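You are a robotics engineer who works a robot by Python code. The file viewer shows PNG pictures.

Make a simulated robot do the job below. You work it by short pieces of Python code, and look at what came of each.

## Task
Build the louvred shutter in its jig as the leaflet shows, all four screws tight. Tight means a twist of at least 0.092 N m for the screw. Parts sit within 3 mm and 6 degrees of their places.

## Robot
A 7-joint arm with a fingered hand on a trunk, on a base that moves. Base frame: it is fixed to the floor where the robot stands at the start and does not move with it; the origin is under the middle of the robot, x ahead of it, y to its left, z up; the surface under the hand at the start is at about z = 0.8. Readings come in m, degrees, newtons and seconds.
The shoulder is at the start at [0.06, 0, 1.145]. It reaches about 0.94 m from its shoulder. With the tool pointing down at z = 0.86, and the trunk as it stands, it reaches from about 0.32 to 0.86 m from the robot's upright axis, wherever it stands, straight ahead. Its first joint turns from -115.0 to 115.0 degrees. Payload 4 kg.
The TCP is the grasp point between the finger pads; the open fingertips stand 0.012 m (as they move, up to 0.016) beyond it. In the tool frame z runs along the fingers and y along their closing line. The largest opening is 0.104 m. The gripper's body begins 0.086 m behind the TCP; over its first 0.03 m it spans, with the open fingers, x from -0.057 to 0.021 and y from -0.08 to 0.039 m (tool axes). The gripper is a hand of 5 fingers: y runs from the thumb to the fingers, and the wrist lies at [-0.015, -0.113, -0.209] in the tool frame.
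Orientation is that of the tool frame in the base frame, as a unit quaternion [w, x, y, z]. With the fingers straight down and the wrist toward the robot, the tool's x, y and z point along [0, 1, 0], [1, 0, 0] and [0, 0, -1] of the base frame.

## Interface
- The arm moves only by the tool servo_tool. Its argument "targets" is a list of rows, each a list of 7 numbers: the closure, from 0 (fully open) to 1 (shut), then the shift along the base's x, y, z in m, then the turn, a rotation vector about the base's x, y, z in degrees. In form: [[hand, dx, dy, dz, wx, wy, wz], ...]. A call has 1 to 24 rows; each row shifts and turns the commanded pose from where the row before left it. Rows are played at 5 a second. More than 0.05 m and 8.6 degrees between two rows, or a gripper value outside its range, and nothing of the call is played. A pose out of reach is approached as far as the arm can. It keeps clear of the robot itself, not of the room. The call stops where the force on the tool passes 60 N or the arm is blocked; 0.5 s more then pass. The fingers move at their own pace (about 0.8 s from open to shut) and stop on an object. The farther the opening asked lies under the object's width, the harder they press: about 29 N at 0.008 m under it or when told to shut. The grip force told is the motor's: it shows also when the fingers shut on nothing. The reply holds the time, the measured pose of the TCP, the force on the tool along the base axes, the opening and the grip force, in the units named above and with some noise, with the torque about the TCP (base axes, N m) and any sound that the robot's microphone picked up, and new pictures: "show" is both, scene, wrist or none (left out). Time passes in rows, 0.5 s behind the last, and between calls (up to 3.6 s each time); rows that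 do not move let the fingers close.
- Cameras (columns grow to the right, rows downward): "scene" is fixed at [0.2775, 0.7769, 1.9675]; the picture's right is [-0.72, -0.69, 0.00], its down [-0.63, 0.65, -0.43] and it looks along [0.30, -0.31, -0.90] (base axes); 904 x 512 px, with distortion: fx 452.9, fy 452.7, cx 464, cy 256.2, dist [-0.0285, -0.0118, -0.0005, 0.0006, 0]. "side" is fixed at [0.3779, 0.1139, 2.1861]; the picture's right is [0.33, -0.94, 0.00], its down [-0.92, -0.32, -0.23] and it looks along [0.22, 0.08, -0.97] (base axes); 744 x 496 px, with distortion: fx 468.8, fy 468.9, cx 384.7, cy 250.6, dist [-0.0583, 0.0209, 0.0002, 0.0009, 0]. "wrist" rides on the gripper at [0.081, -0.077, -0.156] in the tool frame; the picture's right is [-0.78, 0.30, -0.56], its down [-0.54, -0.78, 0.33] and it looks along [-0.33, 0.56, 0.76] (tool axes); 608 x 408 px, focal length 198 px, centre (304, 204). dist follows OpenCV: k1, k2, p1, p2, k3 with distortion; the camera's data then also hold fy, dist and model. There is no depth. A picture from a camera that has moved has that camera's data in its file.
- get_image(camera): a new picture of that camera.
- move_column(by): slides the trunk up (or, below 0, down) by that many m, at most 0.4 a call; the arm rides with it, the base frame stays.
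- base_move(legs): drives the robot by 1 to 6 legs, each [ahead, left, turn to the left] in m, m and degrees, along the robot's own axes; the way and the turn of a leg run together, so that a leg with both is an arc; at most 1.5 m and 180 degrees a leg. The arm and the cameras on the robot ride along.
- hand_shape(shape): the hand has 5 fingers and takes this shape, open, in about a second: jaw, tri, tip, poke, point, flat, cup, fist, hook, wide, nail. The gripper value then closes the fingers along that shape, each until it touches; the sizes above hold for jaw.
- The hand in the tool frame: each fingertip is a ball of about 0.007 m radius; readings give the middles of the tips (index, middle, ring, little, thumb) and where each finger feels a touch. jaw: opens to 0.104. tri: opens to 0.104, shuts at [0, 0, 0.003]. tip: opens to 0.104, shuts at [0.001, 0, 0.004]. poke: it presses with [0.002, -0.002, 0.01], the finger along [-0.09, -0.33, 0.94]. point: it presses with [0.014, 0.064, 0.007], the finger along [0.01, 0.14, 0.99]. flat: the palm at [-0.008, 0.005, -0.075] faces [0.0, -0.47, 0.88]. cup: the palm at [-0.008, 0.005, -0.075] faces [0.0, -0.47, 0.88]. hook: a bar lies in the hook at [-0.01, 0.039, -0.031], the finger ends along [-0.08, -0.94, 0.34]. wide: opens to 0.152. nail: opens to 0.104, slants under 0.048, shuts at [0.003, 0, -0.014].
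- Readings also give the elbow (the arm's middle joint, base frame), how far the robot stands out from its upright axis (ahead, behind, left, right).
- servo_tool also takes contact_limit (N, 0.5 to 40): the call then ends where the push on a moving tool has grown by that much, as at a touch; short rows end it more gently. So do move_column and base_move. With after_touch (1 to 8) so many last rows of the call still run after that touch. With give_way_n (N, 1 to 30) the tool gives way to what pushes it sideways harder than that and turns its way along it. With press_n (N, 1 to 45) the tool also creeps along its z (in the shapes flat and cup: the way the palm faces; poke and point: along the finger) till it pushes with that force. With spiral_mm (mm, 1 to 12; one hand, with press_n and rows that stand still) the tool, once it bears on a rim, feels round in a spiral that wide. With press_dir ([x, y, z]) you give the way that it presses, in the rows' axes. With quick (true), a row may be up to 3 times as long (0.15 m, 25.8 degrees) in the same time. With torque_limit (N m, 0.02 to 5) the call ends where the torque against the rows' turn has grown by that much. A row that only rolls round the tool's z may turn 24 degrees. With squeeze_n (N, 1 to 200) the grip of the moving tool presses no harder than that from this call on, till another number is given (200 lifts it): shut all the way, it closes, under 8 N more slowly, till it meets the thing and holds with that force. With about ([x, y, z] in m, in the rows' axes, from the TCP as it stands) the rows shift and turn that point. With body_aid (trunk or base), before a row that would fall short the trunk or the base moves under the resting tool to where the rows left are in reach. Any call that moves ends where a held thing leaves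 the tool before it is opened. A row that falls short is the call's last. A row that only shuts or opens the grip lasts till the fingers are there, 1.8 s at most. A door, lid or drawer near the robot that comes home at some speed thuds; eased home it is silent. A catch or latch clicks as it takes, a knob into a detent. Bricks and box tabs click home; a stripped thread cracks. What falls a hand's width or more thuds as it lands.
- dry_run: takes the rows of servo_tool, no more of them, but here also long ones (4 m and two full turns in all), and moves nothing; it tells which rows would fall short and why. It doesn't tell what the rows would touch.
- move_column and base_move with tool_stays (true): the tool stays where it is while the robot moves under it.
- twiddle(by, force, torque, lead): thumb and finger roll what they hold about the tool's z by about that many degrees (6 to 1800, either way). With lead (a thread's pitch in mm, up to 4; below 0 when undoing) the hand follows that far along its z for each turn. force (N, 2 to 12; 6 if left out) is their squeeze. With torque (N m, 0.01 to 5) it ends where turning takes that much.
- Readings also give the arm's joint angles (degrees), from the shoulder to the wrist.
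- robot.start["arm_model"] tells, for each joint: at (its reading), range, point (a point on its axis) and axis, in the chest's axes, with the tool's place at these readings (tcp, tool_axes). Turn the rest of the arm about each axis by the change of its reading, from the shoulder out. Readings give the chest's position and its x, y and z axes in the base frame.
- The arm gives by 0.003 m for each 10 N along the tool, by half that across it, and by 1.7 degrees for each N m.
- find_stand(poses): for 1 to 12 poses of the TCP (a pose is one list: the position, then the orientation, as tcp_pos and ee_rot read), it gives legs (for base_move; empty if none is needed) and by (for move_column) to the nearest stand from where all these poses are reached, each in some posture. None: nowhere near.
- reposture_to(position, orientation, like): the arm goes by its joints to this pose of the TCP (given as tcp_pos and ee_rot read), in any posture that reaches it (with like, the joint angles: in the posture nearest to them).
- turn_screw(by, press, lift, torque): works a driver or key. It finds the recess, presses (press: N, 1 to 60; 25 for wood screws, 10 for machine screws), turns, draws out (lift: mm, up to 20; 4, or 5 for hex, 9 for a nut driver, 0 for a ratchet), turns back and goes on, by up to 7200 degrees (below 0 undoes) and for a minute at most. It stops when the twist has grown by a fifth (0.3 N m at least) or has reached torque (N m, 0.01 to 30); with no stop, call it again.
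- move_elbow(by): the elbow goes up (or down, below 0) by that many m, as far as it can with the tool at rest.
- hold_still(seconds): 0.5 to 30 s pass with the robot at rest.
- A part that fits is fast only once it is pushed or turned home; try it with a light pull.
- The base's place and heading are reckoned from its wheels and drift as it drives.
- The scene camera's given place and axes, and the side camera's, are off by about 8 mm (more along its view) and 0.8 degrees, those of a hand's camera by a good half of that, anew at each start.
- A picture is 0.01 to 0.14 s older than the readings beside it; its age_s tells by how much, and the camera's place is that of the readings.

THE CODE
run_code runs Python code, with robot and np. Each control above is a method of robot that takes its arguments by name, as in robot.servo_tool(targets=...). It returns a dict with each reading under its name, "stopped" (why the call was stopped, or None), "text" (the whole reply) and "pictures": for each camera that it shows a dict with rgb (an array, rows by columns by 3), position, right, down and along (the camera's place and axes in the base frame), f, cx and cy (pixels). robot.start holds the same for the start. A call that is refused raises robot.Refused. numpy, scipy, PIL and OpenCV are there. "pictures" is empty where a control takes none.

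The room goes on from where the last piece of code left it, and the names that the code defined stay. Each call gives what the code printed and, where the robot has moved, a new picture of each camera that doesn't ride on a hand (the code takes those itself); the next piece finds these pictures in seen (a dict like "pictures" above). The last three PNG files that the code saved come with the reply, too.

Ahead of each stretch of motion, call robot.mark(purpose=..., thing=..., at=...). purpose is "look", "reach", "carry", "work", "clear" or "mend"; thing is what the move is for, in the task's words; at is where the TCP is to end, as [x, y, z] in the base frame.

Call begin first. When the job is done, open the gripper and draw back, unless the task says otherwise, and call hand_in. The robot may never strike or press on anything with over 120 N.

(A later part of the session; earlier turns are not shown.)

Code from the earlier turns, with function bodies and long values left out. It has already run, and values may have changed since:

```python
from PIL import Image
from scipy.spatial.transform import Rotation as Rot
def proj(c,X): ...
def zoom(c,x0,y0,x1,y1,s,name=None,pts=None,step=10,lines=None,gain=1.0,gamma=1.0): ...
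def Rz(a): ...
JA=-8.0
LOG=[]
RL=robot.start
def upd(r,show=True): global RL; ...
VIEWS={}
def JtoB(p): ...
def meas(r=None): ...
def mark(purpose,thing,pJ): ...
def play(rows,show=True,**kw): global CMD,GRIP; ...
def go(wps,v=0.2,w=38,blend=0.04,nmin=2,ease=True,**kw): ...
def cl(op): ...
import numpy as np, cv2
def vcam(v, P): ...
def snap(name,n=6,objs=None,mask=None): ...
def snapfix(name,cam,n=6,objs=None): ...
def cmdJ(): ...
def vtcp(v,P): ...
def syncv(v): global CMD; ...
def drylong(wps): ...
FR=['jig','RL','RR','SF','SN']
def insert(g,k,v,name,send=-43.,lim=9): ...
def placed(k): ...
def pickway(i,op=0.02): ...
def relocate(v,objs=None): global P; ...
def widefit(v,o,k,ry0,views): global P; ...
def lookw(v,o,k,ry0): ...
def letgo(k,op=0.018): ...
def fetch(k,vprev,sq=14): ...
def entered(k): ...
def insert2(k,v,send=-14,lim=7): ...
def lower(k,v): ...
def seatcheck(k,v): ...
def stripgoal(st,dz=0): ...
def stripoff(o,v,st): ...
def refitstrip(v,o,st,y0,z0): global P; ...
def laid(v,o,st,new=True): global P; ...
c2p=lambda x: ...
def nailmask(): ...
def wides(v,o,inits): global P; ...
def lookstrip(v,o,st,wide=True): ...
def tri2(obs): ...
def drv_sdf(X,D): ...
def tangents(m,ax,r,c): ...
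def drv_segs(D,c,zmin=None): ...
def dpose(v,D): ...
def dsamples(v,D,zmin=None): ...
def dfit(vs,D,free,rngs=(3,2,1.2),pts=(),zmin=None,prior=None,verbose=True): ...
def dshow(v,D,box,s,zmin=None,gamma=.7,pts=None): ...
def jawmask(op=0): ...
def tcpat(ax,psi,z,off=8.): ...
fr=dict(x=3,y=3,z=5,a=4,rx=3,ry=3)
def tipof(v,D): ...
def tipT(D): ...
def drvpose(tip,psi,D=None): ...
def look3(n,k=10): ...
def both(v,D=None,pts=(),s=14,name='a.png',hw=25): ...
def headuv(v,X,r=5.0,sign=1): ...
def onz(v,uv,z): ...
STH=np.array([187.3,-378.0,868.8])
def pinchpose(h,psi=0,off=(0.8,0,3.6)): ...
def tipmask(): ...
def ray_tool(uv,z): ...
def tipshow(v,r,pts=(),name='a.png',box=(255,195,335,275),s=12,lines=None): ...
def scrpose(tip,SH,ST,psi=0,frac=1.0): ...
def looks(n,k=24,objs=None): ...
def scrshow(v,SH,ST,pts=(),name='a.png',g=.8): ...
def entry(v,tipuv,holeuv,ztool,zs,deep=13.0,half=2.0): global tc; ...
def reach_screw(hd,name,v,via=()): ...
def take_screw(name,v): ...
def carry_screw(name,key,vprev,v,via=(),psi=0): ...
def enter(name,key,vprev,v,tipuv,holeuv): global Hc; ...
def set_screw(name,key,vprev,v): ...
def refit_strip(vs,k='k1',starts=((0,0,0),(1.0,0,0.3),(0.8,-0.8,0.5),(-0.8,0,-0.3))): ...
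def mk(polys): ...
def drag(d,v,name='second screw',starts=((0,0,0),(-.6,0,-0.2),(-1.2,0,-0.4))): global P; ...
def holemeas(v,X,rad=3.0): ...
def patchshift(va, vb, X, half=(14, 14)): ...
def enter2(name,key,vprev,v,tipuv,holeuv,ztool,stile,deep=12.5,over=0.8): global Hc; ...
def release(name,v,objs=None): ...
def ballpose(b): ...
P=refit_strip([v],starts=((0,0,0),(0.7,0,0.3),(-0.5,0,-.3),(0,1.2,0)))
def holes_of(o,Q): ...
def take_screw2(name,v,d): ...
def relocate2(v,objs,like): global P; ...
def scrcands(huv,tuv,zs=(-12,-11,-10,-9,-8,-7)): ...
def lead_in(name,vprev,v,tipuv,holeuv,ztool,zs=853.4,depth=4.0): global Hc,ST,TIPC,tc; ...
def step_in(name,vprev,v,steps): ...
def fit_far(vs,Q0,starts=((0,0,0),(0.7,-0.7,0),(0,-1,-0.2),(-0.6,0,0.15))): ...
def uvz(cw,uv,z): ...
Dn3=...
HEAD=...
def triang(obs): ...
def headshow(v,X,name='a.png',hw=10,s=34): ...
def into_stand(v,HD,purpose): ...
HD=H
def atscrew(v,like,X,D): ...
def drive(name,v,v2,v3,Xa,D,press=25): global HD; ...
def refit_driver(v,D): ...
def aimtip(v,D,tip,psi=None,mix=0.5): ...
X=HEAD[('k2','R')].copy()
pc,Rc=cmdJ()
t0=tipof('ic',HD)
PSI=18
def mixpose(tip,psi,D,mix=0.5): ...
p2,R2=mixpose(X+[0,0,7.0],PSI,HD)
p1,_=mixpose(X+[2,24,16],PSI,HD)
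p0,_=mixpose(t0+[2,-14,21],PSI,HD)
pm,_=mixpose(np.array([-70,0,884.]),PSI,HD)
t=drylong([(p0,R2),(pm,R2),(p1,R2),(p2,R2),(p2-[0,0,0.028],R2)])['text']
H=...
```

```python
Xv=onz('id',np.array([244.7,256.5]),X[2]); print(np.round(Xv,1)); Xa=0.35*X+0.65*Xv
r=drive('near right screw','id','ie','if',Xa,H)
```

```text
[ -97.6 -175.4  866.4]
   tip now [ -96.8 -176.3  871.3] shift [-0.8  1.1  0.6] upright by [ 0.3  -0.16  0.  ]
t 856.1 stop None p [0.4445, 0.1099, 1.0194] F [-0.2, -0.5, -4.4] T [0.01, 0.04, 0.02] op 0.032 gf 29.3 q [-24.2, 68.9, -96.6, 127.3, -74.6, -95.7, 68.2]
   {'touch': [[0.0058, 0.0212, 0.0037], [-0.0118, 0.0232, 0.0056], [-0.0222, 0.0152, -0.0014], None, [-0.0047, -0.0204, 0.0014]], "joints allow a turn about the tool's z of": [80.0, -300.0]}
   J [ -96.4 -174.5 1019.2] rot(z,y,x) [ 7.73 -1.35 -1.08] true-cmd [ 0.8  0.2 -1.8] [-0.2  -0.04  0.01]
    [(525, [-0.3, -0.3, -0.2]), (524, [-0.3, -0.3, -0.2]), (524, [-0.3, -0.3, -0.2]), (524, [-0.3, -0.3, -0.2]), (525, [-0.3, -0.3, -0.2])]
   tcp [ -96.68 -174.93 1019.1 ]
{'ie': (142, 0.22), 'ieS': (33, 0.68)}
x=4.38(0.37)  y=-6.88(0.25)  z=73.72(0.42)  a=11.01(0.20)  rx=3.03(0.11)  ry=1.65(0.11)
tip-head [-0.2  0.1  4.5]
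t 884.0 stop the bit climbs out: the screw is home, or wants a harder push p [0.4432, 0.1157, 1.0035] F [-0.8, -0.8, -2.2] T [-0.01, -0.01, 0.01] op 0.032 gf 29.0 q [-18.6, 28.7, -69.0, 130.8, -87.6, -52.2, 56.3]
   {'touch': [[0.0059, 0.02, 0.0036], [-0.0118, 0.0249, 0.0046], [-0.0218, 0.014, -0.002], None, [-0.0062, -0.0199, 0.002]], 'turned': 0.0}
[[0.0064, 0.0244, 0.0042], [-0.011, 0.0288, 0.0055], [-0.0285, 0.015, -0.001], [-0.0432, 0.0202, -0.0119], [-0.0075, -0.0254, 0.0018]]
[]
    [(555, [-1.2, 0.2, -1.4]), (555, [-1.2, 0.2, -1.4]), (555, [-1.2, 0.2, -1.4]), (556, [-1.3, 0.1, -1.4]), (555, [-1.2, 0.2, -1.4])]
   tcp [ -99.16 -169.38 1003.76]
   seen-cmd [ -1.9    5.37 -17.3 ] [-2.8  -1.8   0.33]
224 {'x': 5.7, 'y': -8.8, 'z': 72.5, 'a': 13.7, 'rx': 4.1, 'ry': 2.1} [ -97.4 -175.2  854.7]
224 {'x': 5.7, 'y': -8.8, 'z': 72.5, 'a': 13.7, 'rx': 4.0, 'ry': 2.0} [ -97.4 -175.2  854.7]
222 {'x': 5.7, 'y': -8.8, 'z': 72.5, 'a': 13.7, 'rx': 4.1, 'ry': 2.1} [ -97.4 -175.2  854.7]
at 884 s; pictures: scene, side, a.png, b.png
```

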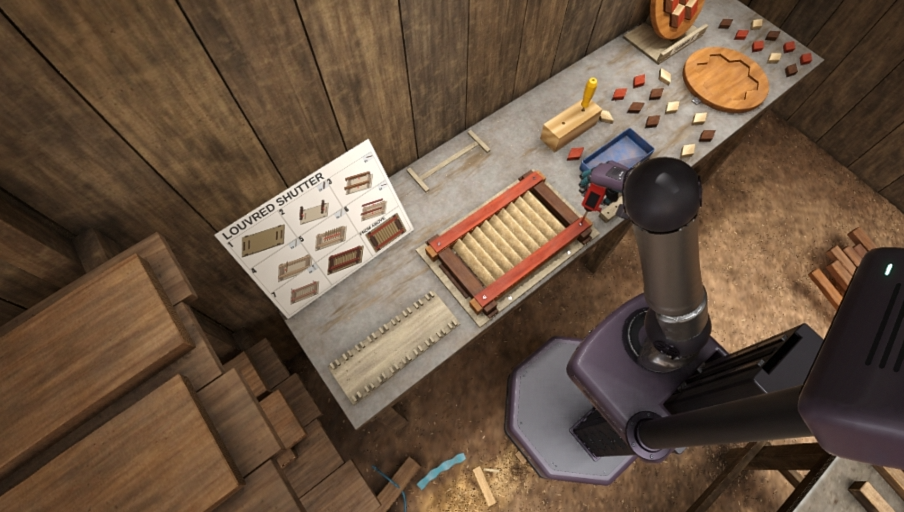

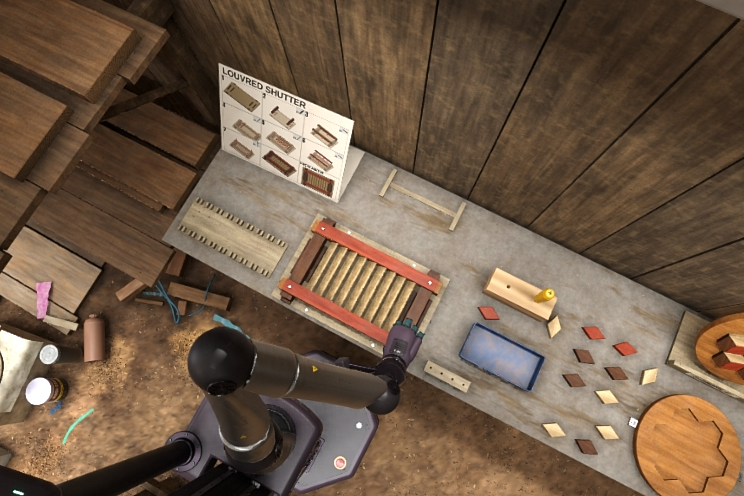

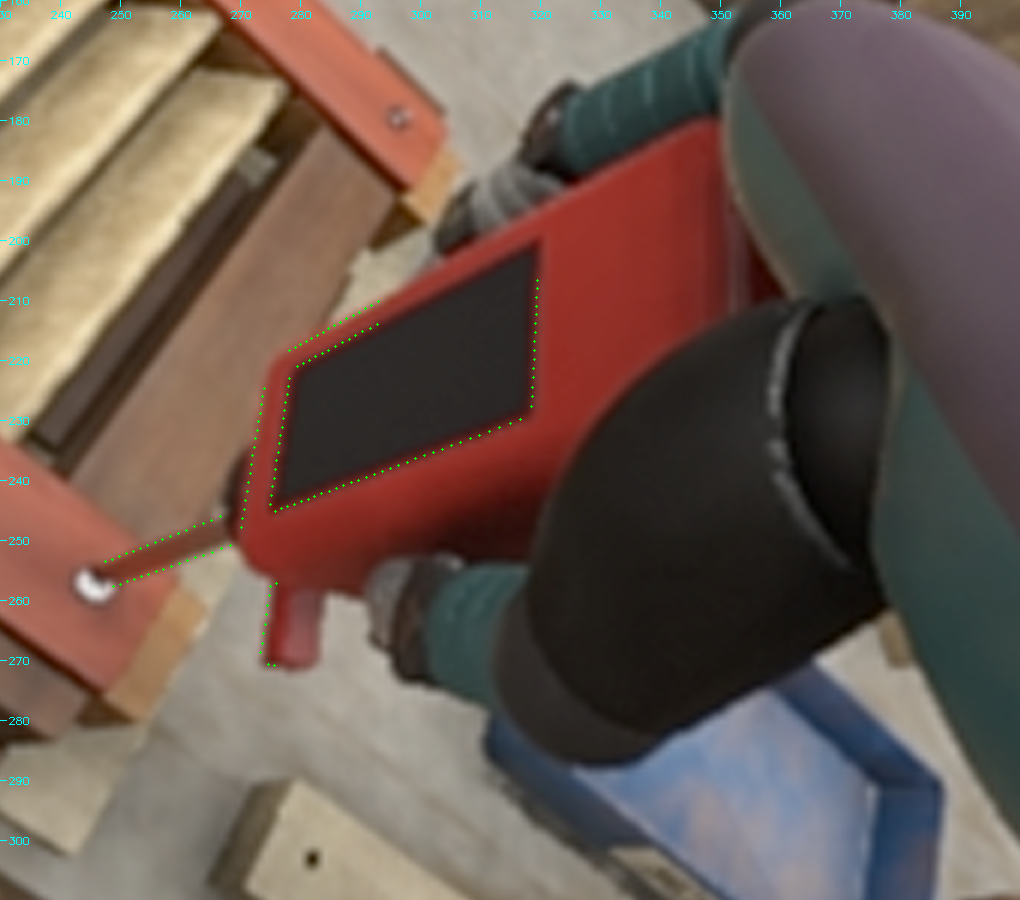

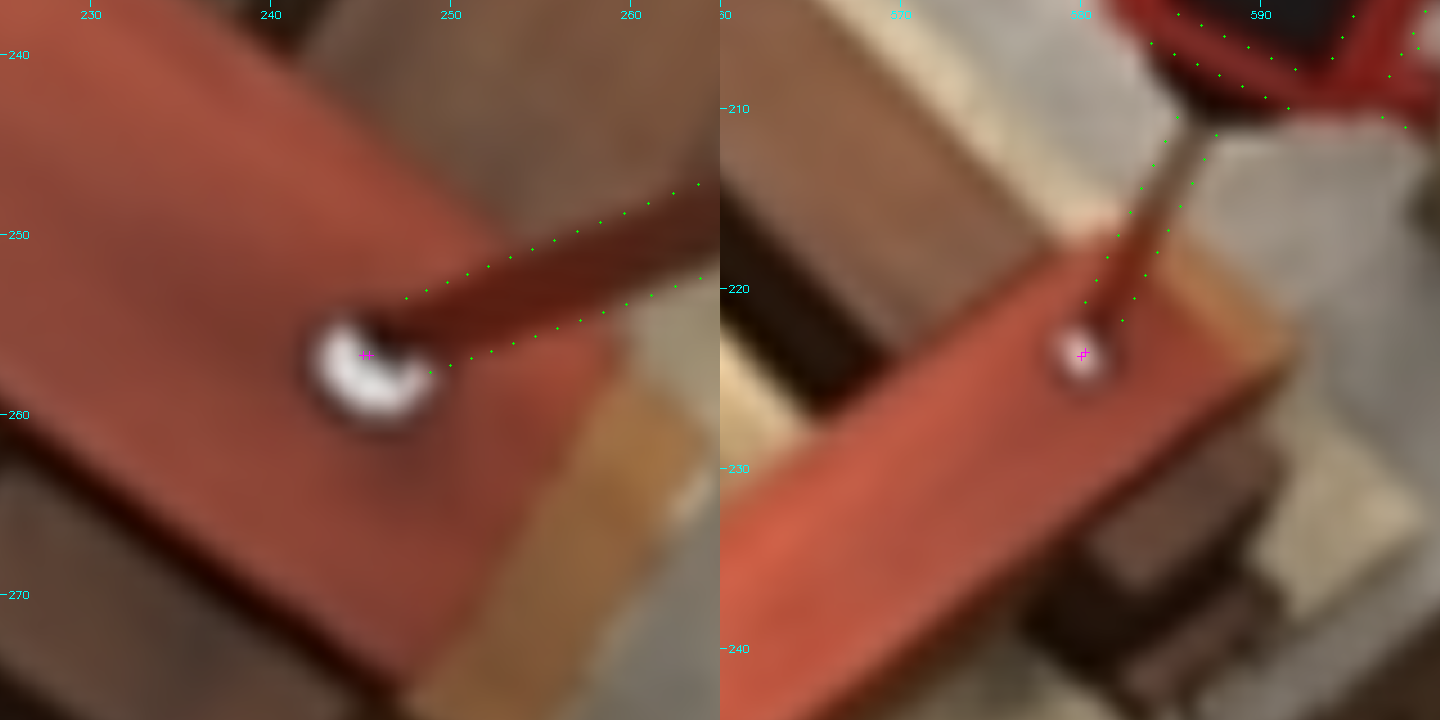

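```python
AX={('k1','R'):(97.4,-175.5),('k1','L'):(98.4,175.2),('k2','L'):(-97.1,175.5),('k2','R'):(-97.6,-175.2)}
s=snapfix('ifS2','scene',40); d=snapfix('ifD2','side',40); c=snap('ig',30); c['dmask']=jawmask()
for k in 'x y z rx ry rz'.split(): P['vig.'+k]=P['vif.'+k]
ims=[]
for key,vs in {('k1','R'):('hr','hs','id','ig'),('k1','L'):('hz','ia','ib','ic')}.items():
    for v in vs:
        cw=vcam(v,P); pts=np.array([[*AX[key],z] for z in(853.4,856.4,866.5)]); U=proj(cw,pts); u=np.round(U[0]); print(key,v,np.round(U,1).tolist())
        im=zoom(VIEWS[v],u[0]-7,u[1]-8,u[0]+8,u[1]+7,26,step=2,gamma=.9,pts=U); cv2.putText(im,key[0]+key[1]+' '+v,(120,375),0,.8,(255,255,0),2); ims.append(im)
Image.fromarray(np.vstack([np.hstack(ims[i:i+4]) for i in range(0,len(ims),4)])).save('a.png')
```

```text
('k1', 'R') hr [[222.4, 251.7], [223.0, 251.6], [225.0, 250.9]]
('k1', 'R') hs [[15.8, 276.2], [14.2, 276.2], [8.7, 276.2]]
('k1', 'R') id [[293.2, 181.0], [294.0, 180.4], [296.6, 178.4]]
('k1', 'R') ig [[295.4, 179.9], [296.3, 179.4], [299.1, 177.4]]
('k1', 'L') hz [[246.4, 256.1], [247.1, 255.8], [249.4, 254.8]]
('k1', 'L') ia [[291.8, 182.0], [292.5, 181.5], [295.1, 179.5]]
('k1', 'L') ib [[293.9, 180.9], [294.7, 180.3], [297.2, 178.3]]
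('k1', 'L') ic [[295.4, 179.3], [296.2, 178.8], [299.0, 176.7]]
at 884 s; pictures: a.png
```

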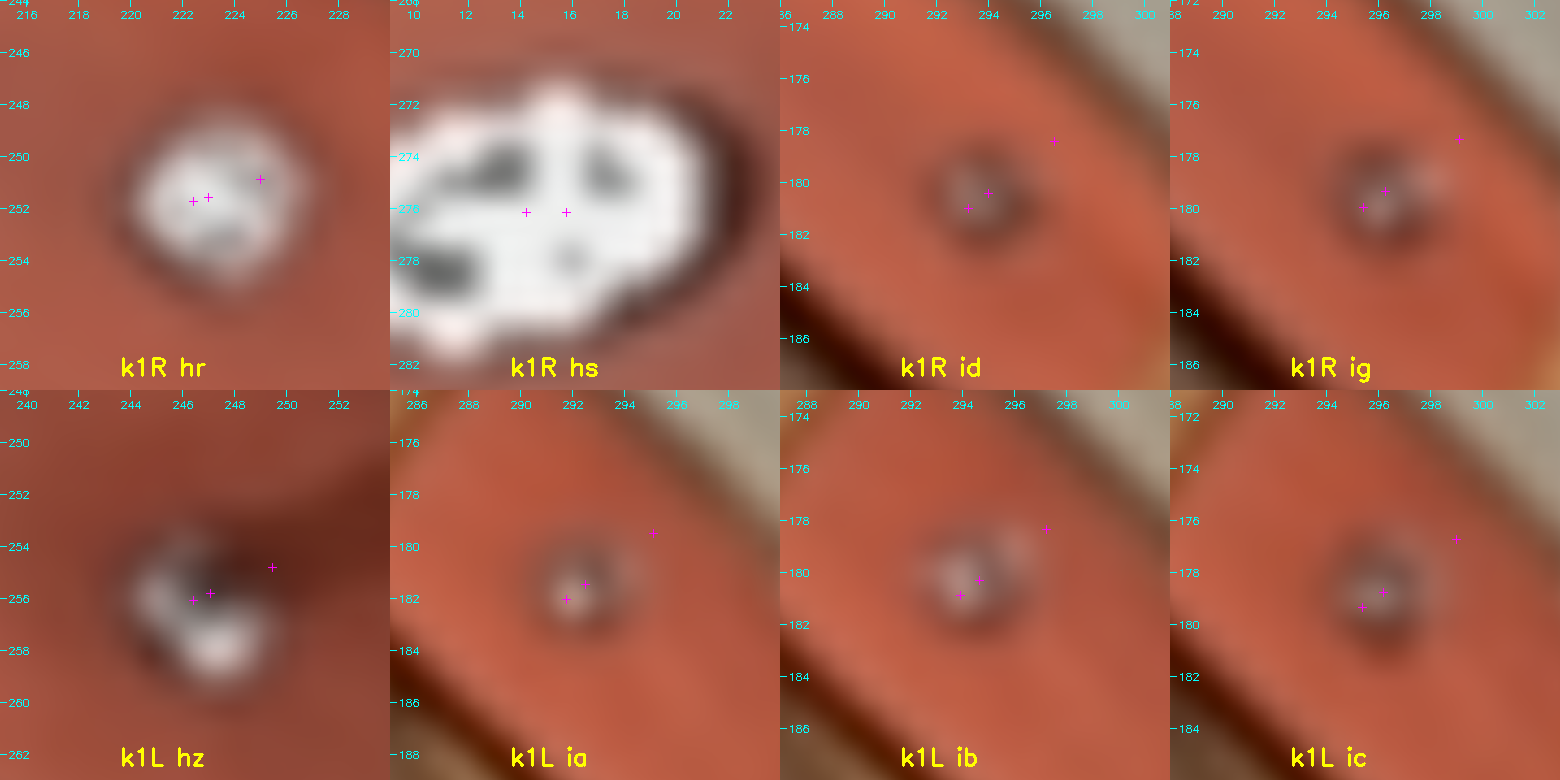

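```python
def tq(n=1):
    return np.array(RL['torque'])
pt,Rt=vtcp('if',P); t0=tipof('if',HD); ab=Rz(JA)@(t0-pt)/1000; print('about',ab)
pc,Rc=cmdJ(); mark('work','near right screw',pc+[0,0,-0.002])
print('before',RL['torque'],RL['ft_force'])
r=play([[1.0,0,0,0,0,0,0]]*4,press_n=4.5); print(r.get('mean force'))
T0=np.array(r['torque']); z0=r['tcp_pos'][2]
if r['ft_force'][2]<5.5 and not r['stopped']:
    r=play([[1.0,0,0,0,0,0,-2.5]]*10,press_n=4.5,torque_limit=0.11,about=[float(x) for x in ab]); print(r['text'][-400:])
```

```text
about [ 0.00103462 -0.00599106 -0.14901648]
before [-0.01, -0.01, 0.01] [-0.8, -0.8, -2.2]
t 885.0 stop None p [0.4433, 0.1156, 1.0027] F [-1.3, 0.0, 2.3] T [-0.07, 0.03, 0.01] op 0.032 gf 29.2 q [-18.4, 28.9, -68.8, 130.8, -87.3, -52.2, 56.0]
   {'mean force': [-0.44, -0.28, -0.24], 'touch': [[0.0055, 0.0195, 0.0034], [-0.0126, 0.024, 0.0049], [-0.0221, 0.0139, -0.0021], None, [-0.0066, -0.0197, 0.0023]], "joints allow a turn about the tool's z of": [260.0, -300.0]}
   J [ -98.7 -170.1 1003.8] rot(z,y,x) [ 7.81 -3.11 -3.77] true-cmd [-1.2 -0.5  1.1] [-0.18  0.06 -0.05]
[-0.44, -0.28, -0.24]
t 887.5 stop None p [0.4465, 0.116, 1.0031] F [0.7, -0.3, 0.2] T [-0.03, 0.04, -0.01] op 0.032 gf 29.0 q [-33.5, 26.2, -73.3, 135.3, -76.0, -30.1, 72.4]
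   {'touch': [[0.0062, 0.0201, 0.004], [-0.012, 0.0254, 0.0043], [-0.0218, 0.0134, -0.0006], None, [-0.0051, -0.02, 0.0015]], "joints allow a turn about the tool's z of": [230.0, -330.0]}
   J [ -94.7 -168.9 1002.9] rot(z,y,x) [-16.77  -1.3   -4.73] true-cmd [-0.3 -0.1 -0.2] [ 0.07 -0.23  0.09]
[-33.5, 26.2, -73.3, 135.3, -76.0, -30.1, 72.4]
elbow: [0.2686, 0.3955, 1.459]
joints allow a turn about the tool's z of: [230.0, -330.0]
trunk travel left (down, up): [-0.728, 0.262]
robot x, y, heading: [0.0746, 0.3339, -7.2]
stands out: [0.458, 0.276, 0.276, 0.276]
chest position: [0.0738, 0.3367, 1.1479]
chest axes: [[0.9919, -0.1269, -0.0009], [0.1269, 0.9919, -0.0006], [0.0009, 0.0005, 1.0]]
at 887 s; pictures: scene, side
```

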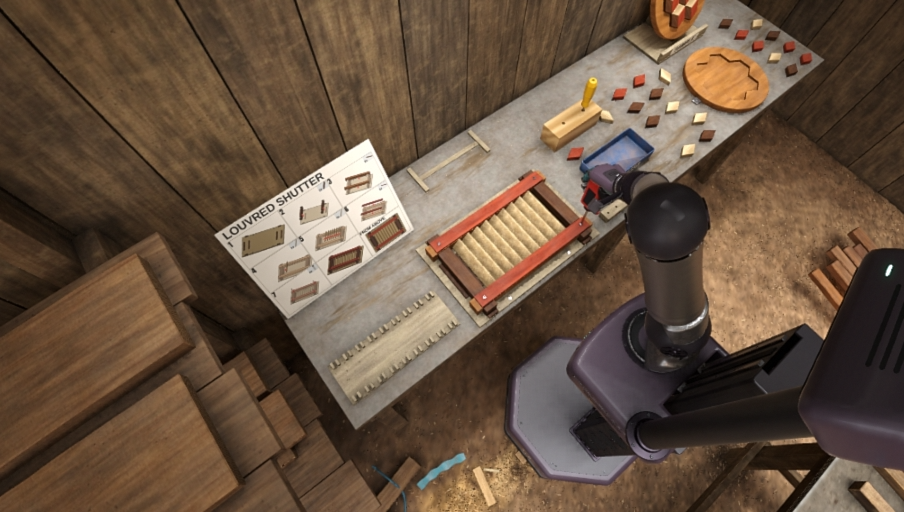

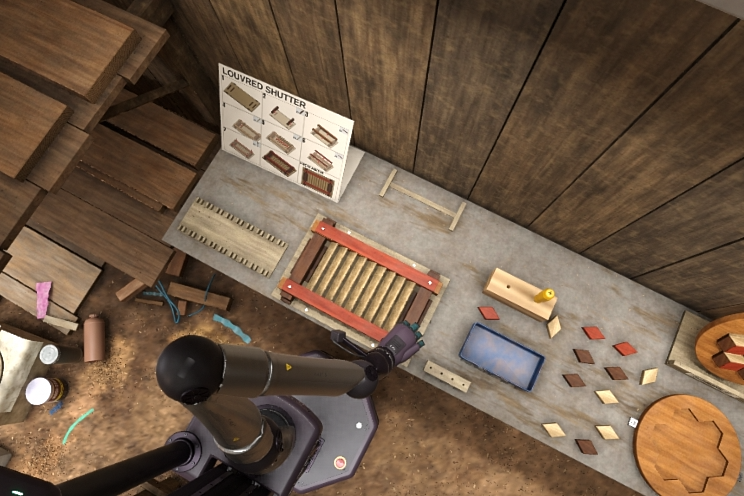

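```python
pc,Rc=cmdJ(); mark('work','near right screw',pc+[0,0,-0.003])
abr=Rz(-25)@ab
r1=robot.servo_tool(targets=[[1.0,0,0,0,0,0,-0.25]]*10,press_n=22,torque_limit=0.11,about=[float(x) for x in abr])
robot.mark(purpose='clear',thing='near right screw',at=[round(float(v),4) for v in JtoB(pc+[0,0,0.010])])
r2=robot.servo_tool(targets=[[1.0,0,0,0.008,0,0,0],[1.0,0,0,0.005,0,0,0]])
upd(r1); upd(r2); CMD=meas(r2); print(r1['text']); print(r2['fingertips'])
print([ (x.get('time'),k,x[k]) for x in LOG for k in x if 'sound' in k.lower() or 'hear' in k.lower()][-10:])
```

```text
t 888.7 stop stopped in row 4: the torque grew by the amount asked; the commanded pose is now the measured one p [0.4477, 0.1149, 1.0022] F [0.8, -0.3, 5.1] T [-0.05, 0.1, 0.03] op 0.0319 gf 29.0 q [-33.5, 26.0, -72.9, 135.0, -76.0, -29.5, 72.7]
   {'touch': [[0.0057, 0.0202, 0.0036], [-0.0112, 0.0245, 0.0049], [-0.0215, 0.0142, -0.0011], None, [-0.007, -0.0211, 0.0025]], "joints allow a turn about the tool's z of": [230.0, -330.0], 'stopped in row 4': 'the torque grew by the amount asked; the commanded pose is now the measured one'}
t 889.9 stop None p [0.4476, 0.1147, 1.0146] F [0.1, -0.2, -2.6] T [0.0, 0.02, -0.01] op 0.0315 gf 28.8 q [-35.6, 23.0, -74.7, 134.5, -81.0, -27.2, 76.4]
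   {'touch': [[0.0059, 0.0204, 0.004], [-0.0107, 0.024, 0.0045], [-0.0225, 0.0149, -0.0012], None, [-0.0061, -0.0202, 0.0023]], "joints allow a turn about the tool's z of": [230.0, -330.0]}
time: 888.7
tcp_pos: [0.4477, 0.1149, 1.0022]
ee_rot: [0.04, 0.838, 0.544, -0.019]
ft_force: [0.8, -0.3, 5.1]
torque: [-0.05, 0.1, 0.03]
opening: 0.0319
grasp_force: 29.0
shape: jaw
fingertips: [[0.0069, 0.0225, 0.0044], [-0.0104, 0.029, 0.0048], [-0.028, 0.0147, -0.0006], [-0.0432, 0.0202, -0.0119], [-0.009, -0.0253, 0.0024]]
touch: [[0.0057, 0.0202, 0.0036], [-0.0112, 0.0245, 0.0049], [-0.0215, 0.0142, -0.0011], -, [-0.007, -0.0211, 0.0025]]
joint angles: [-33.5, 26.0, -72.9, 135.0, -76.0, -29.5, 72.7]
elbow: [0.2678, 0.3956, 1.4645]
joints allow a turn about the tool's z of: [230.0, -330.0]
trunk travel left (down, up): [-0.729, 0.261]
robot x, y, heading: [0.0746, 0.3339, -7.2]
stands out: [0.46, 0.276, 0.276, 0.276]
chest position: [0.0723, 0.3364, 1.1476]
chest axes: [[0.9919, -0.1269, -0.0007], [0.1269, 0.9919, -0.0005], [0.0007, 0.0004, 1.0]]
stopped in row 4: the torque grew by the amount asked; the commanded pose is now the measured one
[[0.0065, 0.0235, 0.0039], [-0.0099, 0.0283, 0.0049], [-0.0271, 0.0158, 0.0002], [-0.0432, 0.0202, -0.0119], [-0.0065, -0.0251, 0.0013]]
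[]
at 890 s; pictures: scene, side
```

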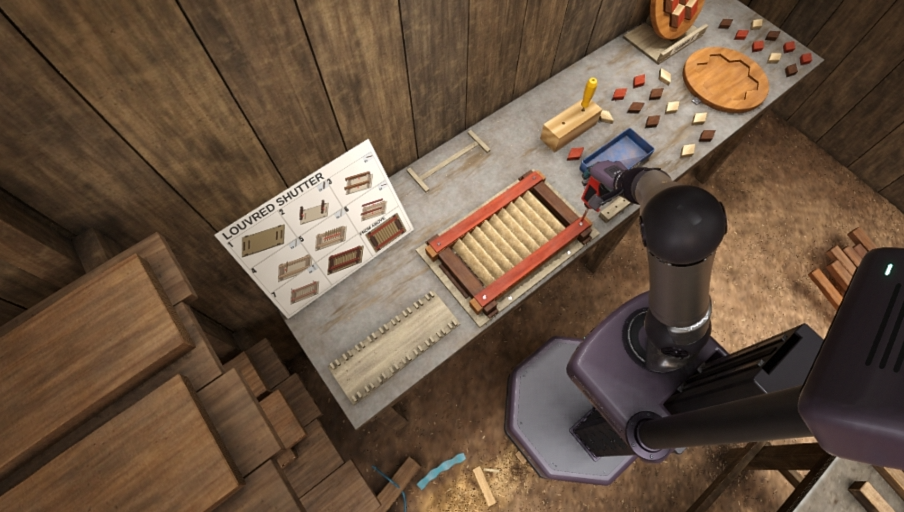

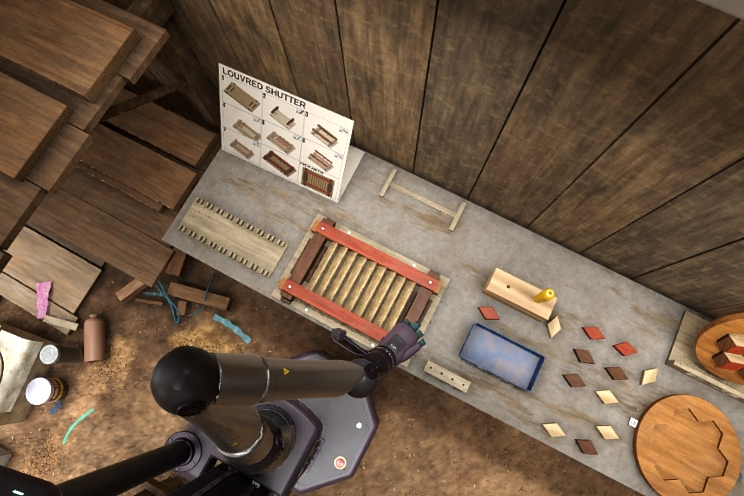

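```python
look3('ih',12); relocate2('ih',FR+['k1','k2'],'if'); syncv('ih')
HD=dfit(['ih','ihS'],HD,dict(fr),rngs=(3,2,1.2),zmin=210); t0=tipof('ih',HD); print('tip',np.round(t0,1))
headshow('ih',AX[('k2','R')],name='b.png')
pc,Rc=cmdJ()
p2,R2=drvpose(STH+[0,0,8],1,HD); p1,_=drvpose(STH+[-24,17,22],1,HD); p0,_=drvpose(t0+[22,-14,22],1,HD)
t=drylong([(p0,R2),(p1,R2),(p2,R2),(p2-[0,0,0.076],R2)])['text']; print(t[:200])
if t.startswith('every'):
    mark('carry','electric driver',p2)
    r=go([(p0,R2,1.0),(p1,R2,1.0),(p2,R2,1.0)],v=0.16,blend=0.015)
    look3('ii',10); relocate2('ii',FR+['k1','k2'],'hs')
    H=dfit(['ii','iiS'],HD,dict(fr),rngs=(2,1.2,1.2),zmin=210); print('tip',np.round(tipof('ii',H),1),'hole',STH)
    both('ii',H,[STH],s=20,hw=18)
```

```text
[(500, [-1.3, -0.0, -1.4]), (500, [-1.3, -0.0, -1.4]), (499, [-1.3, -0.0, -1.4]), (500, [-1.3, -0.0, -1.4]), (500, [-1.3, -0.0, -1.4])]
   tcp [ -94.66 -169.36 1013.41]
   seen-cmd [-1.51  0.59 -1.19] [ 0.01  0.06 -0.08]
{'ih': (147, 0.2), 'ihS': (64, 0.42)}
x=5.77(0.46)  y=-8.88(0.32)  z=72.41(0.54)  a=14.42(0.21)  rx=4.24(0.14)  ry=2.24(0.11)
tip [ -96.7 -175.3  864.3]
ih [[241.7, 258.8], [242.5, 258.5], [245.2, 257.7]]
ihS [[580.0, 224.1], [580.3, 223.5], [581.2, 221.8]]
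every row is in reach
fingertips at the last pose, as now bent (base frame): [[0.727, -0.125, 0.948], [0.725, -0.143, 0.948], [0.707, -0.154, 0.953], [0.705, -0.169, 0.967], [0.676, -0.121, 0.948]]
t 893.8 stop None p [0.7006, -0.1228, 1.0269] F [-0.6, 0.4, -2.4] T [0.03, -0.01, 0.0] op 0.0315 gf 29.4 q [10.5, 64.9, -57.6, 58.1, -96.4, -50.5, 120.6]
   {'touch': [[0.0062, 0.0207, 0.004], [-0.0108, 0.024, 0.0047], [-0.0228, 0.0155, -0.0008], None, [-0.0074, -0.0193, 0.0022]], "joints allow a turn about the tool's z of": [30.0, -50.0]}
   J [ 188.3 -374.1 1026.7] rot(z,y,x) [-13.83  -2.34  -4.2 ] true-cmd [ 1.6 -0.8  0.7] [ 0.03 -0.05 -0.4 ]
    [(148, [-0.4, 0.5, -0.5]), (149, [-0.4, 0.5, -0.5]), (148, [-0.4, 0.5, -0.5]), (148, [-0.4, 0.5, -0.5]), (148, [-0.4, 0.5, -0.5])]
   tcp [ 187.84 -373.64 1026.23]
{'ii': (144, 0.2), 'iiS': (81, 0.44)}
x=5.92(0.46)  y=-8.89(0.31)  z=72.71(0.52)  a=14.63(0.21)  rx=4.08(0.13)  ry=2.45(0.11)
tip [ 187.8 -379.   877.4] hole [ 187.3 -378.   868.8]
at 894 s; pictures: scene, side, b.png, a.png
```

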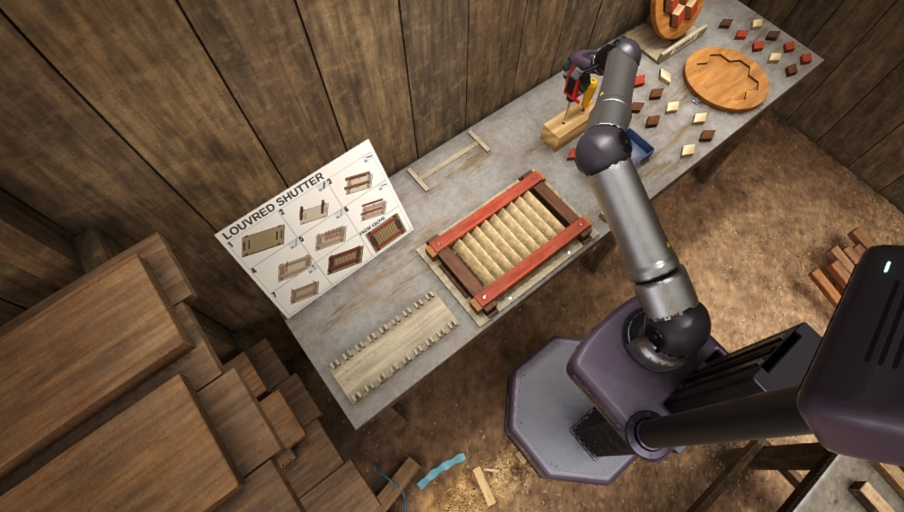

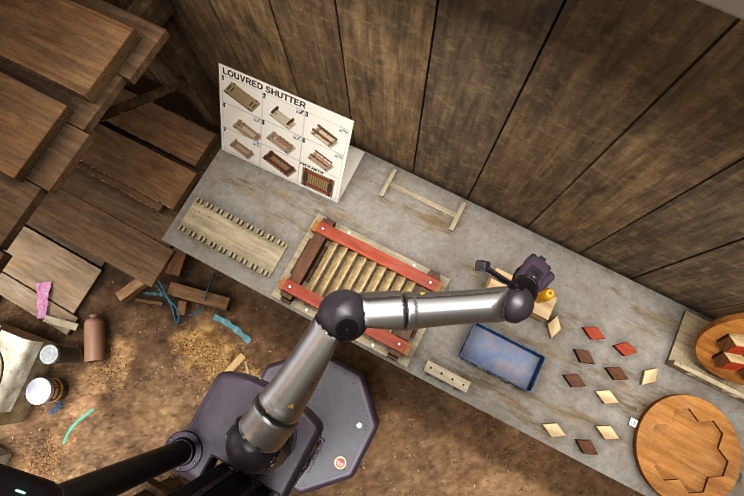

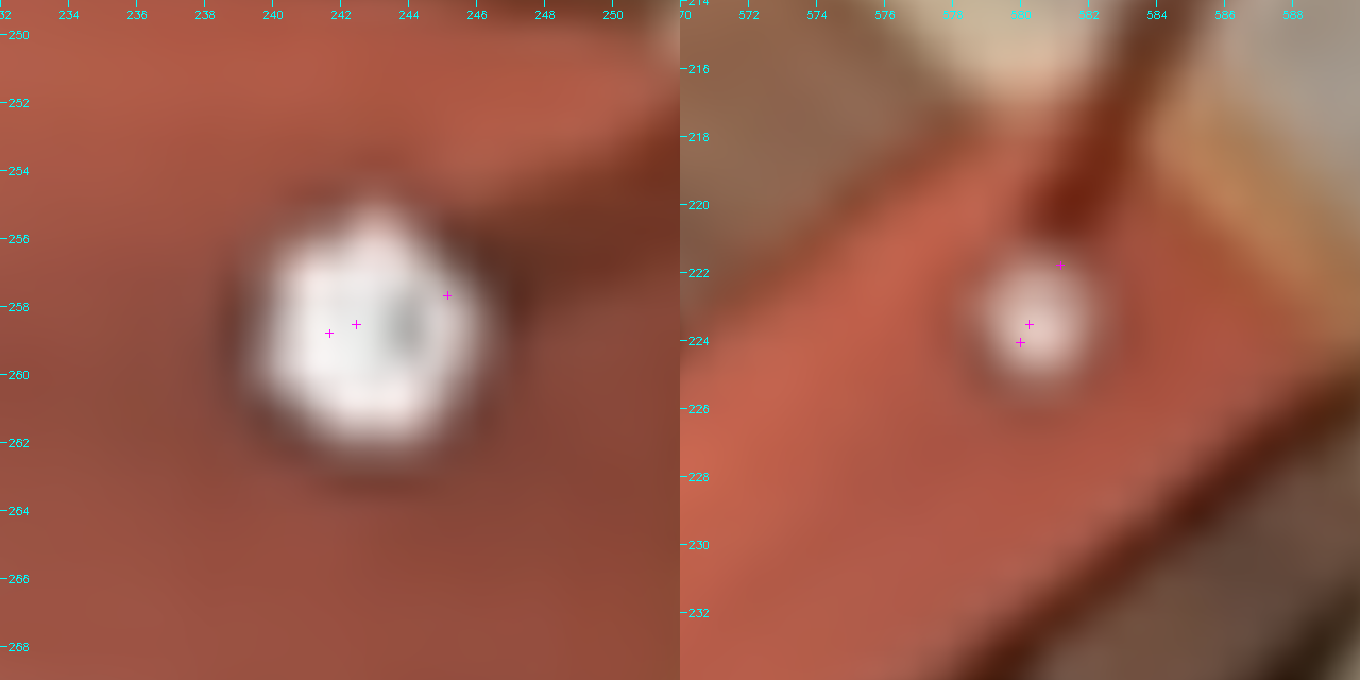

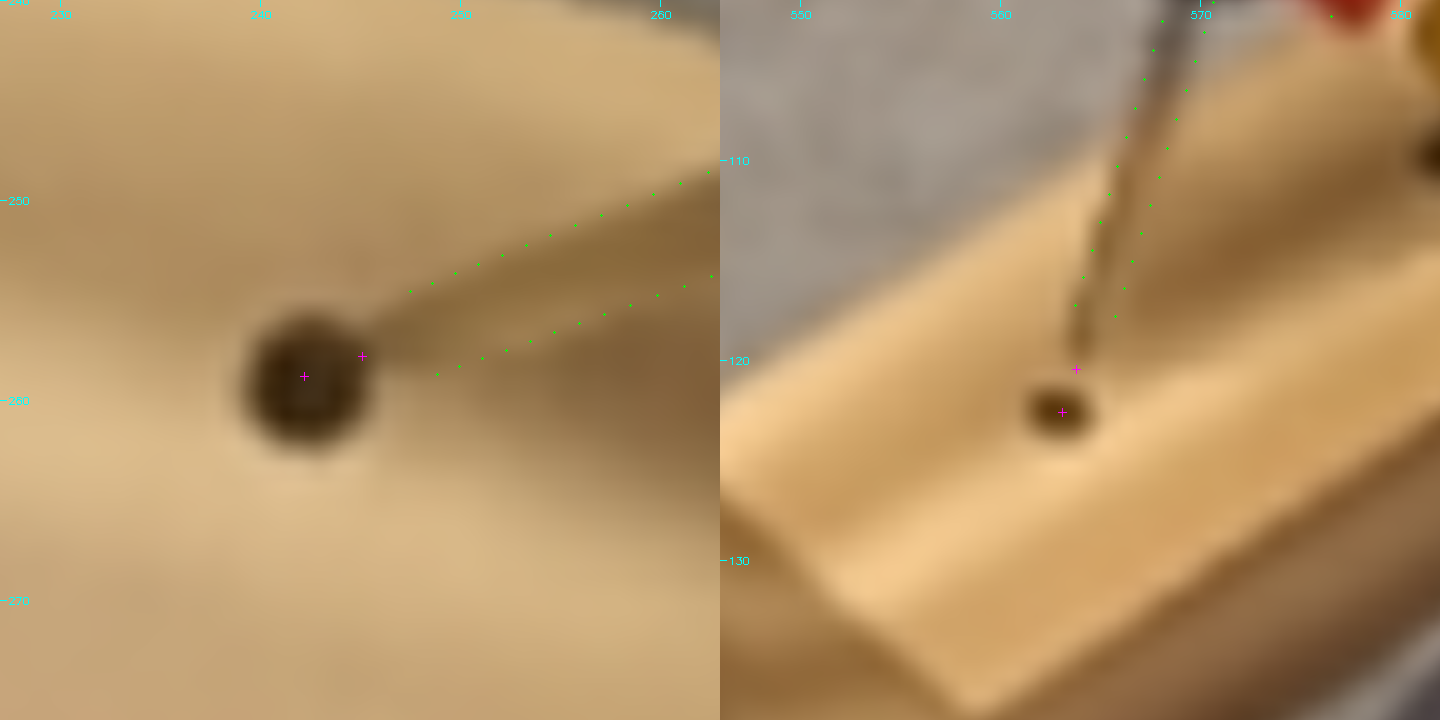

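```python
ims=[]
for v in('hsS','iiS','hsD','iiD'):
    cc=vcam(v,P); pts=np.array([[*AX[('k2','L')],z] for z in(853.4,856.4,866.5)]); U=proj(cc,pts); u=np.round(U[0]); print(v,np.round(U,1).tolist())
    im=zoom(VIEWS[v],u[0]-6,u[1]-7,u[0]+6,u[1]+5,32,step=2,gamma=.9,pts=U); cv2.putText(im,v,(150,370),0,.8,(255,255,0),2); ims.append(im)
Image.fromarray(np.hstack(ims)).save('a.png')
```

```text
hsS [[483.8, 297.0], [483.9, 296.6], [484.1, 295.3]]
iiS [[483.8, 297.0], [483.9, 296.6], [484.1, 295.3]]
hsD [[289.7, 286.3], [289.5, 286.1], [288.8, 285.5]]
iiD [[289.7, 286.3], [289.5, 286.1], [288.8, 285.5]]
at 894 s; pictures: a.png
```

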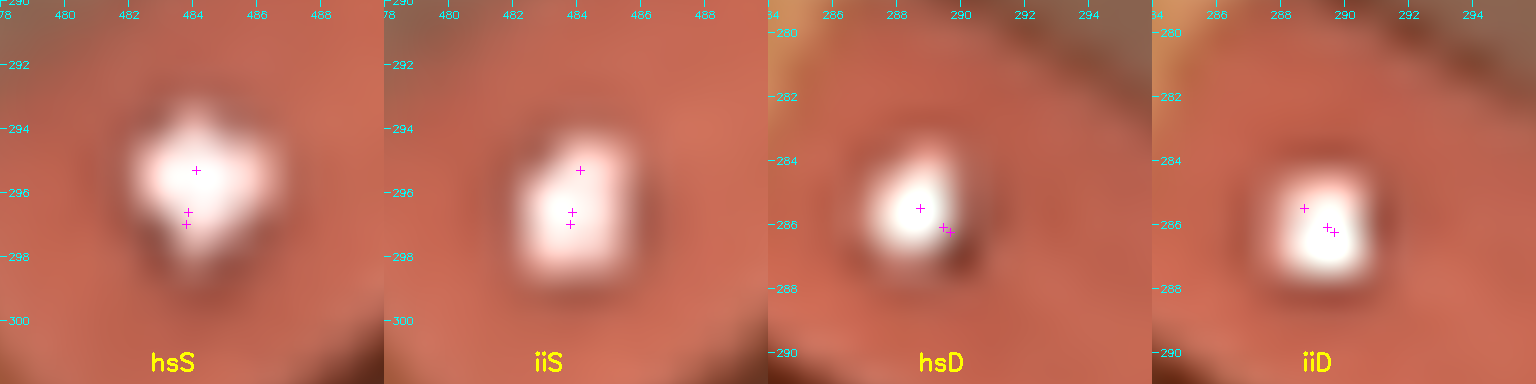

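```python
HD=H
p,R=aimtip('ii',HD,STH+[-0.3,0,1.0],mix=0); dz=(STH[2]+1.0-802.5)/1000
mark('carry','electric driver',p-[0,0,dz])
r=go([(p,R,1.0),(p-[0,0,0.010],R,1.0)],v=0.025,blend=0.002,contact_limit=3)
if not r['stopped']:
    r=go([(p-[0,0,dz-0.006],R,1.0)],v=0.07)
    pc,Rc=cmdJ(); r=go([(pc-[0,0,0.011],Rc,1.0)],v=0.012,contact_limit=2.5)
snap('ij',6); VIEWS['ij']['dmask']=jawmask(); relocate2('ij',FR+['k1','k2'],'ht'); print('tip',np.round(tipof('ij',HD),1))
```

```text
tip now [ 187.8 -379.   877.4] shift [-0.8  1.  -7.6] upright by [ 0.18 -0.19  0.  ]
t 895.5 stop None p [0.702, -0.1232, 1.0099] F [0.4, -0.9, -3.6] T [0.01, 0.01, 0.05] op 0.0311 gf 28.5 q [10.9, 65.9, -56.3, 58.7, -95.0, -49.5, 118.6]
   {'touch': [[0.0059, 0.0206, 0.0037], [-0.0111, 0.0241, 0.0048], [-0.0216, 0.014, -0.0002], None, [-0.0065, -0.0203, 0.0018]], "joints allow a turn about the tool's z of": [30.0, -50.0]}
   J [ 188.2 -372.5 1009.4] rot(z,y,x) [-13.48  -2.46  -3.75] true-cmd [2.7 0.4 1. ] [ 0.28  0.04 -0.04]
t 897.2 stop None p [0.7012, -0.123, 0.959] F [-0.2, -0.8, -3.2] T [-0.09, -0.01, 0.01] op 0.0309 gf 29.2 q [11.5, 69.5, -53.3, 60.1, -90.8, -45.4, 113.6]
   {'touch': [[0.0059, 0.019, 0.0042], [-0.0106, 0.0246, 0.0052], [-0.0229, 0.0153, -0.0007], None, [-0.0061, -0.02, 0.0016]], "joints allow a turn about the tool's z of": [30.0, -50.0]}
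   J [ 188.  -374.7  958. ] rot(z,y,x) [-13.46  -2.49  -4.03] true-cmd [ 2.6 -1.9  0.9] [-0.    0.02 -0.02]
t 899.0 stop stopped in row 7: the force on the tool changed by as much as was asked; the commanded pose now lies on the row's line, as far along as the tool got p [0.7011, -0.1237, 0.9516] F [0.5, -0.3, -2.1] T [0.01, -0.02, 0.01] op 0.0309 gf 29.1 q [11.6, 70.0, -52.9, 59.9, -90.4, -45.1, 113.2]
   {'touch': [[0.0063, 0.0199, 0.0036], [-0.0112, 0.0244, 0.0043], [-0.0218, 0.0158, -0.0006], None, [-0.007, -0.0201, 0.0023]], "joints allow a turn about the tool's z of": [30.0, -50.0], 'stopped in row 7': "the force on the tool changed by as much as was asked; the commanded pose now lies on the row's line, as far along as the tool got"}
   J [ 186.8 -373.9  952.5] rot(z,y,x) [-13.42  -2.44  -3.94] true-cmd [-1.5  0.7  0.9] [ 0.02  0.19 -0.02]
    [(183, [-0.4, 0.6, -0.3]), (183, [-0.4, 0.6, -0.3]), (182, [-0.4, 0.6, -0.3]), (184, [-0.4, 0.6, -0.3]), (185, [-0.4, 0.6, -0.3])]
   tcp [ 186.29 -373.26  952.2 ]
tip [ 186.4 -377.9  803.3]
at 899 s; pictures: scene, side
```

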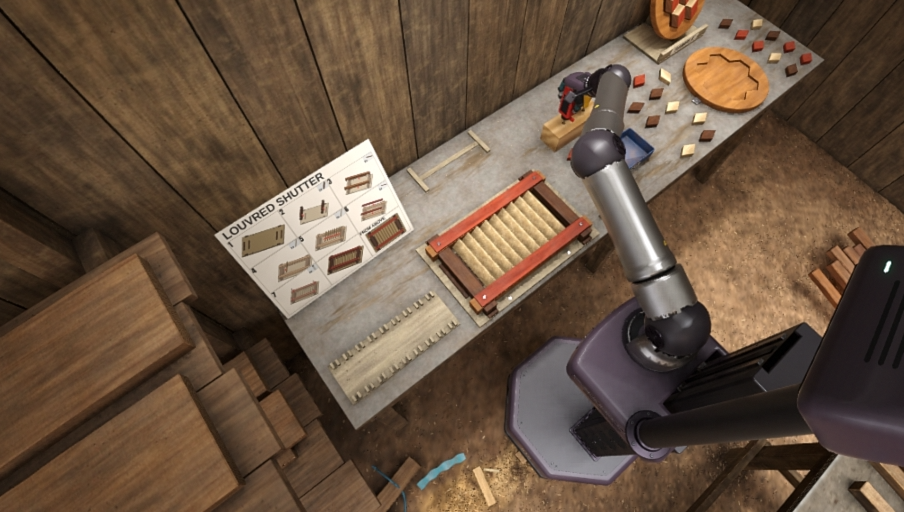

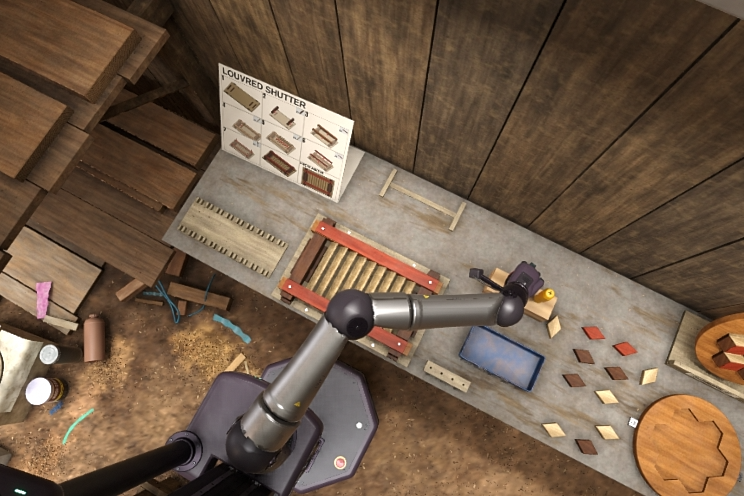

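```python
pc,Rc=cmdJ(); mark('clear','electric driver',pc+[0,0,0.005])
r=play([[cl(0.040),0,0,-0.0003,0,0,0],[cl(0.055),0,0,0.001,0,0,0],[cl(0.075),0,0,0.002,0,0,0],[cl(0.096),0,0,0.002,0,0,0],[cl(0.096),0,0,0,0,0,0]]); print(r['fingertips'],r.get('touch'))
look3('ik',8); relocate2('ik',FR+['k1','k2'],'ij')
D0=dict(Dn3); D0.update(x=187,y=-378,a=1,rx=0,ry=0)
Dn6=dfit(['ik','ikS'],D0,dict(fr),rngs=(4,3,2,1.2),zmin=154)
Image.fromarray(dshow('ik',Dn6,(230,140,400,320),6,154)).save('a.png')
```

```text
t 900.9 stop None p [0.7, -0.1212, 0.956] F [0.2, -0.4, -0.2] T [0.01, 0.02, -0.02] op 0.0947 gf 0.1 q [11.6, 69.6, -53.2, 60.0, -90.7, -45.4, 113.5]
   {"joints allow a turn about the tool's z of": [30.0, -50.0]}
   J [ 187.4 -374.2  957.1] rot(z,y,x) [-13.38  -2.53  -3.96] true-cmd [-0.9  0.3  0.8] [0.   0.11 0.02]
[[0.0063, 0.055, 0.0038], [-0.0109, 0.0547, 0.0039], [-0.0278, 0.0545, 0.001], [-0.0412, 0.0537, -0.0172], [0.0, -0.0564, 0.0033]] None
    [(180, [-1.2, 1.3, -0.2]), (180, [-1.2, 1.3, -0.2]), (106, [-1.0, -0.1, -1.4]), (180, [-1.2, 1.3, -0.3]), (180, [-1.2, 1.3, -0.3])]
   tcp [ 186.06 -372.93  956.71]
{'ik': (120, 0.2), 'ikS': (51, 0.35)}
x=186.71(0.40)  y=-376.52(0.42)  z=1025.96(0.48)  a=1.09(0.20)  rx=-0.49(0.13)  ry=0.17(0.16)
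at 901 s; pictures: scene, side, a.png
```

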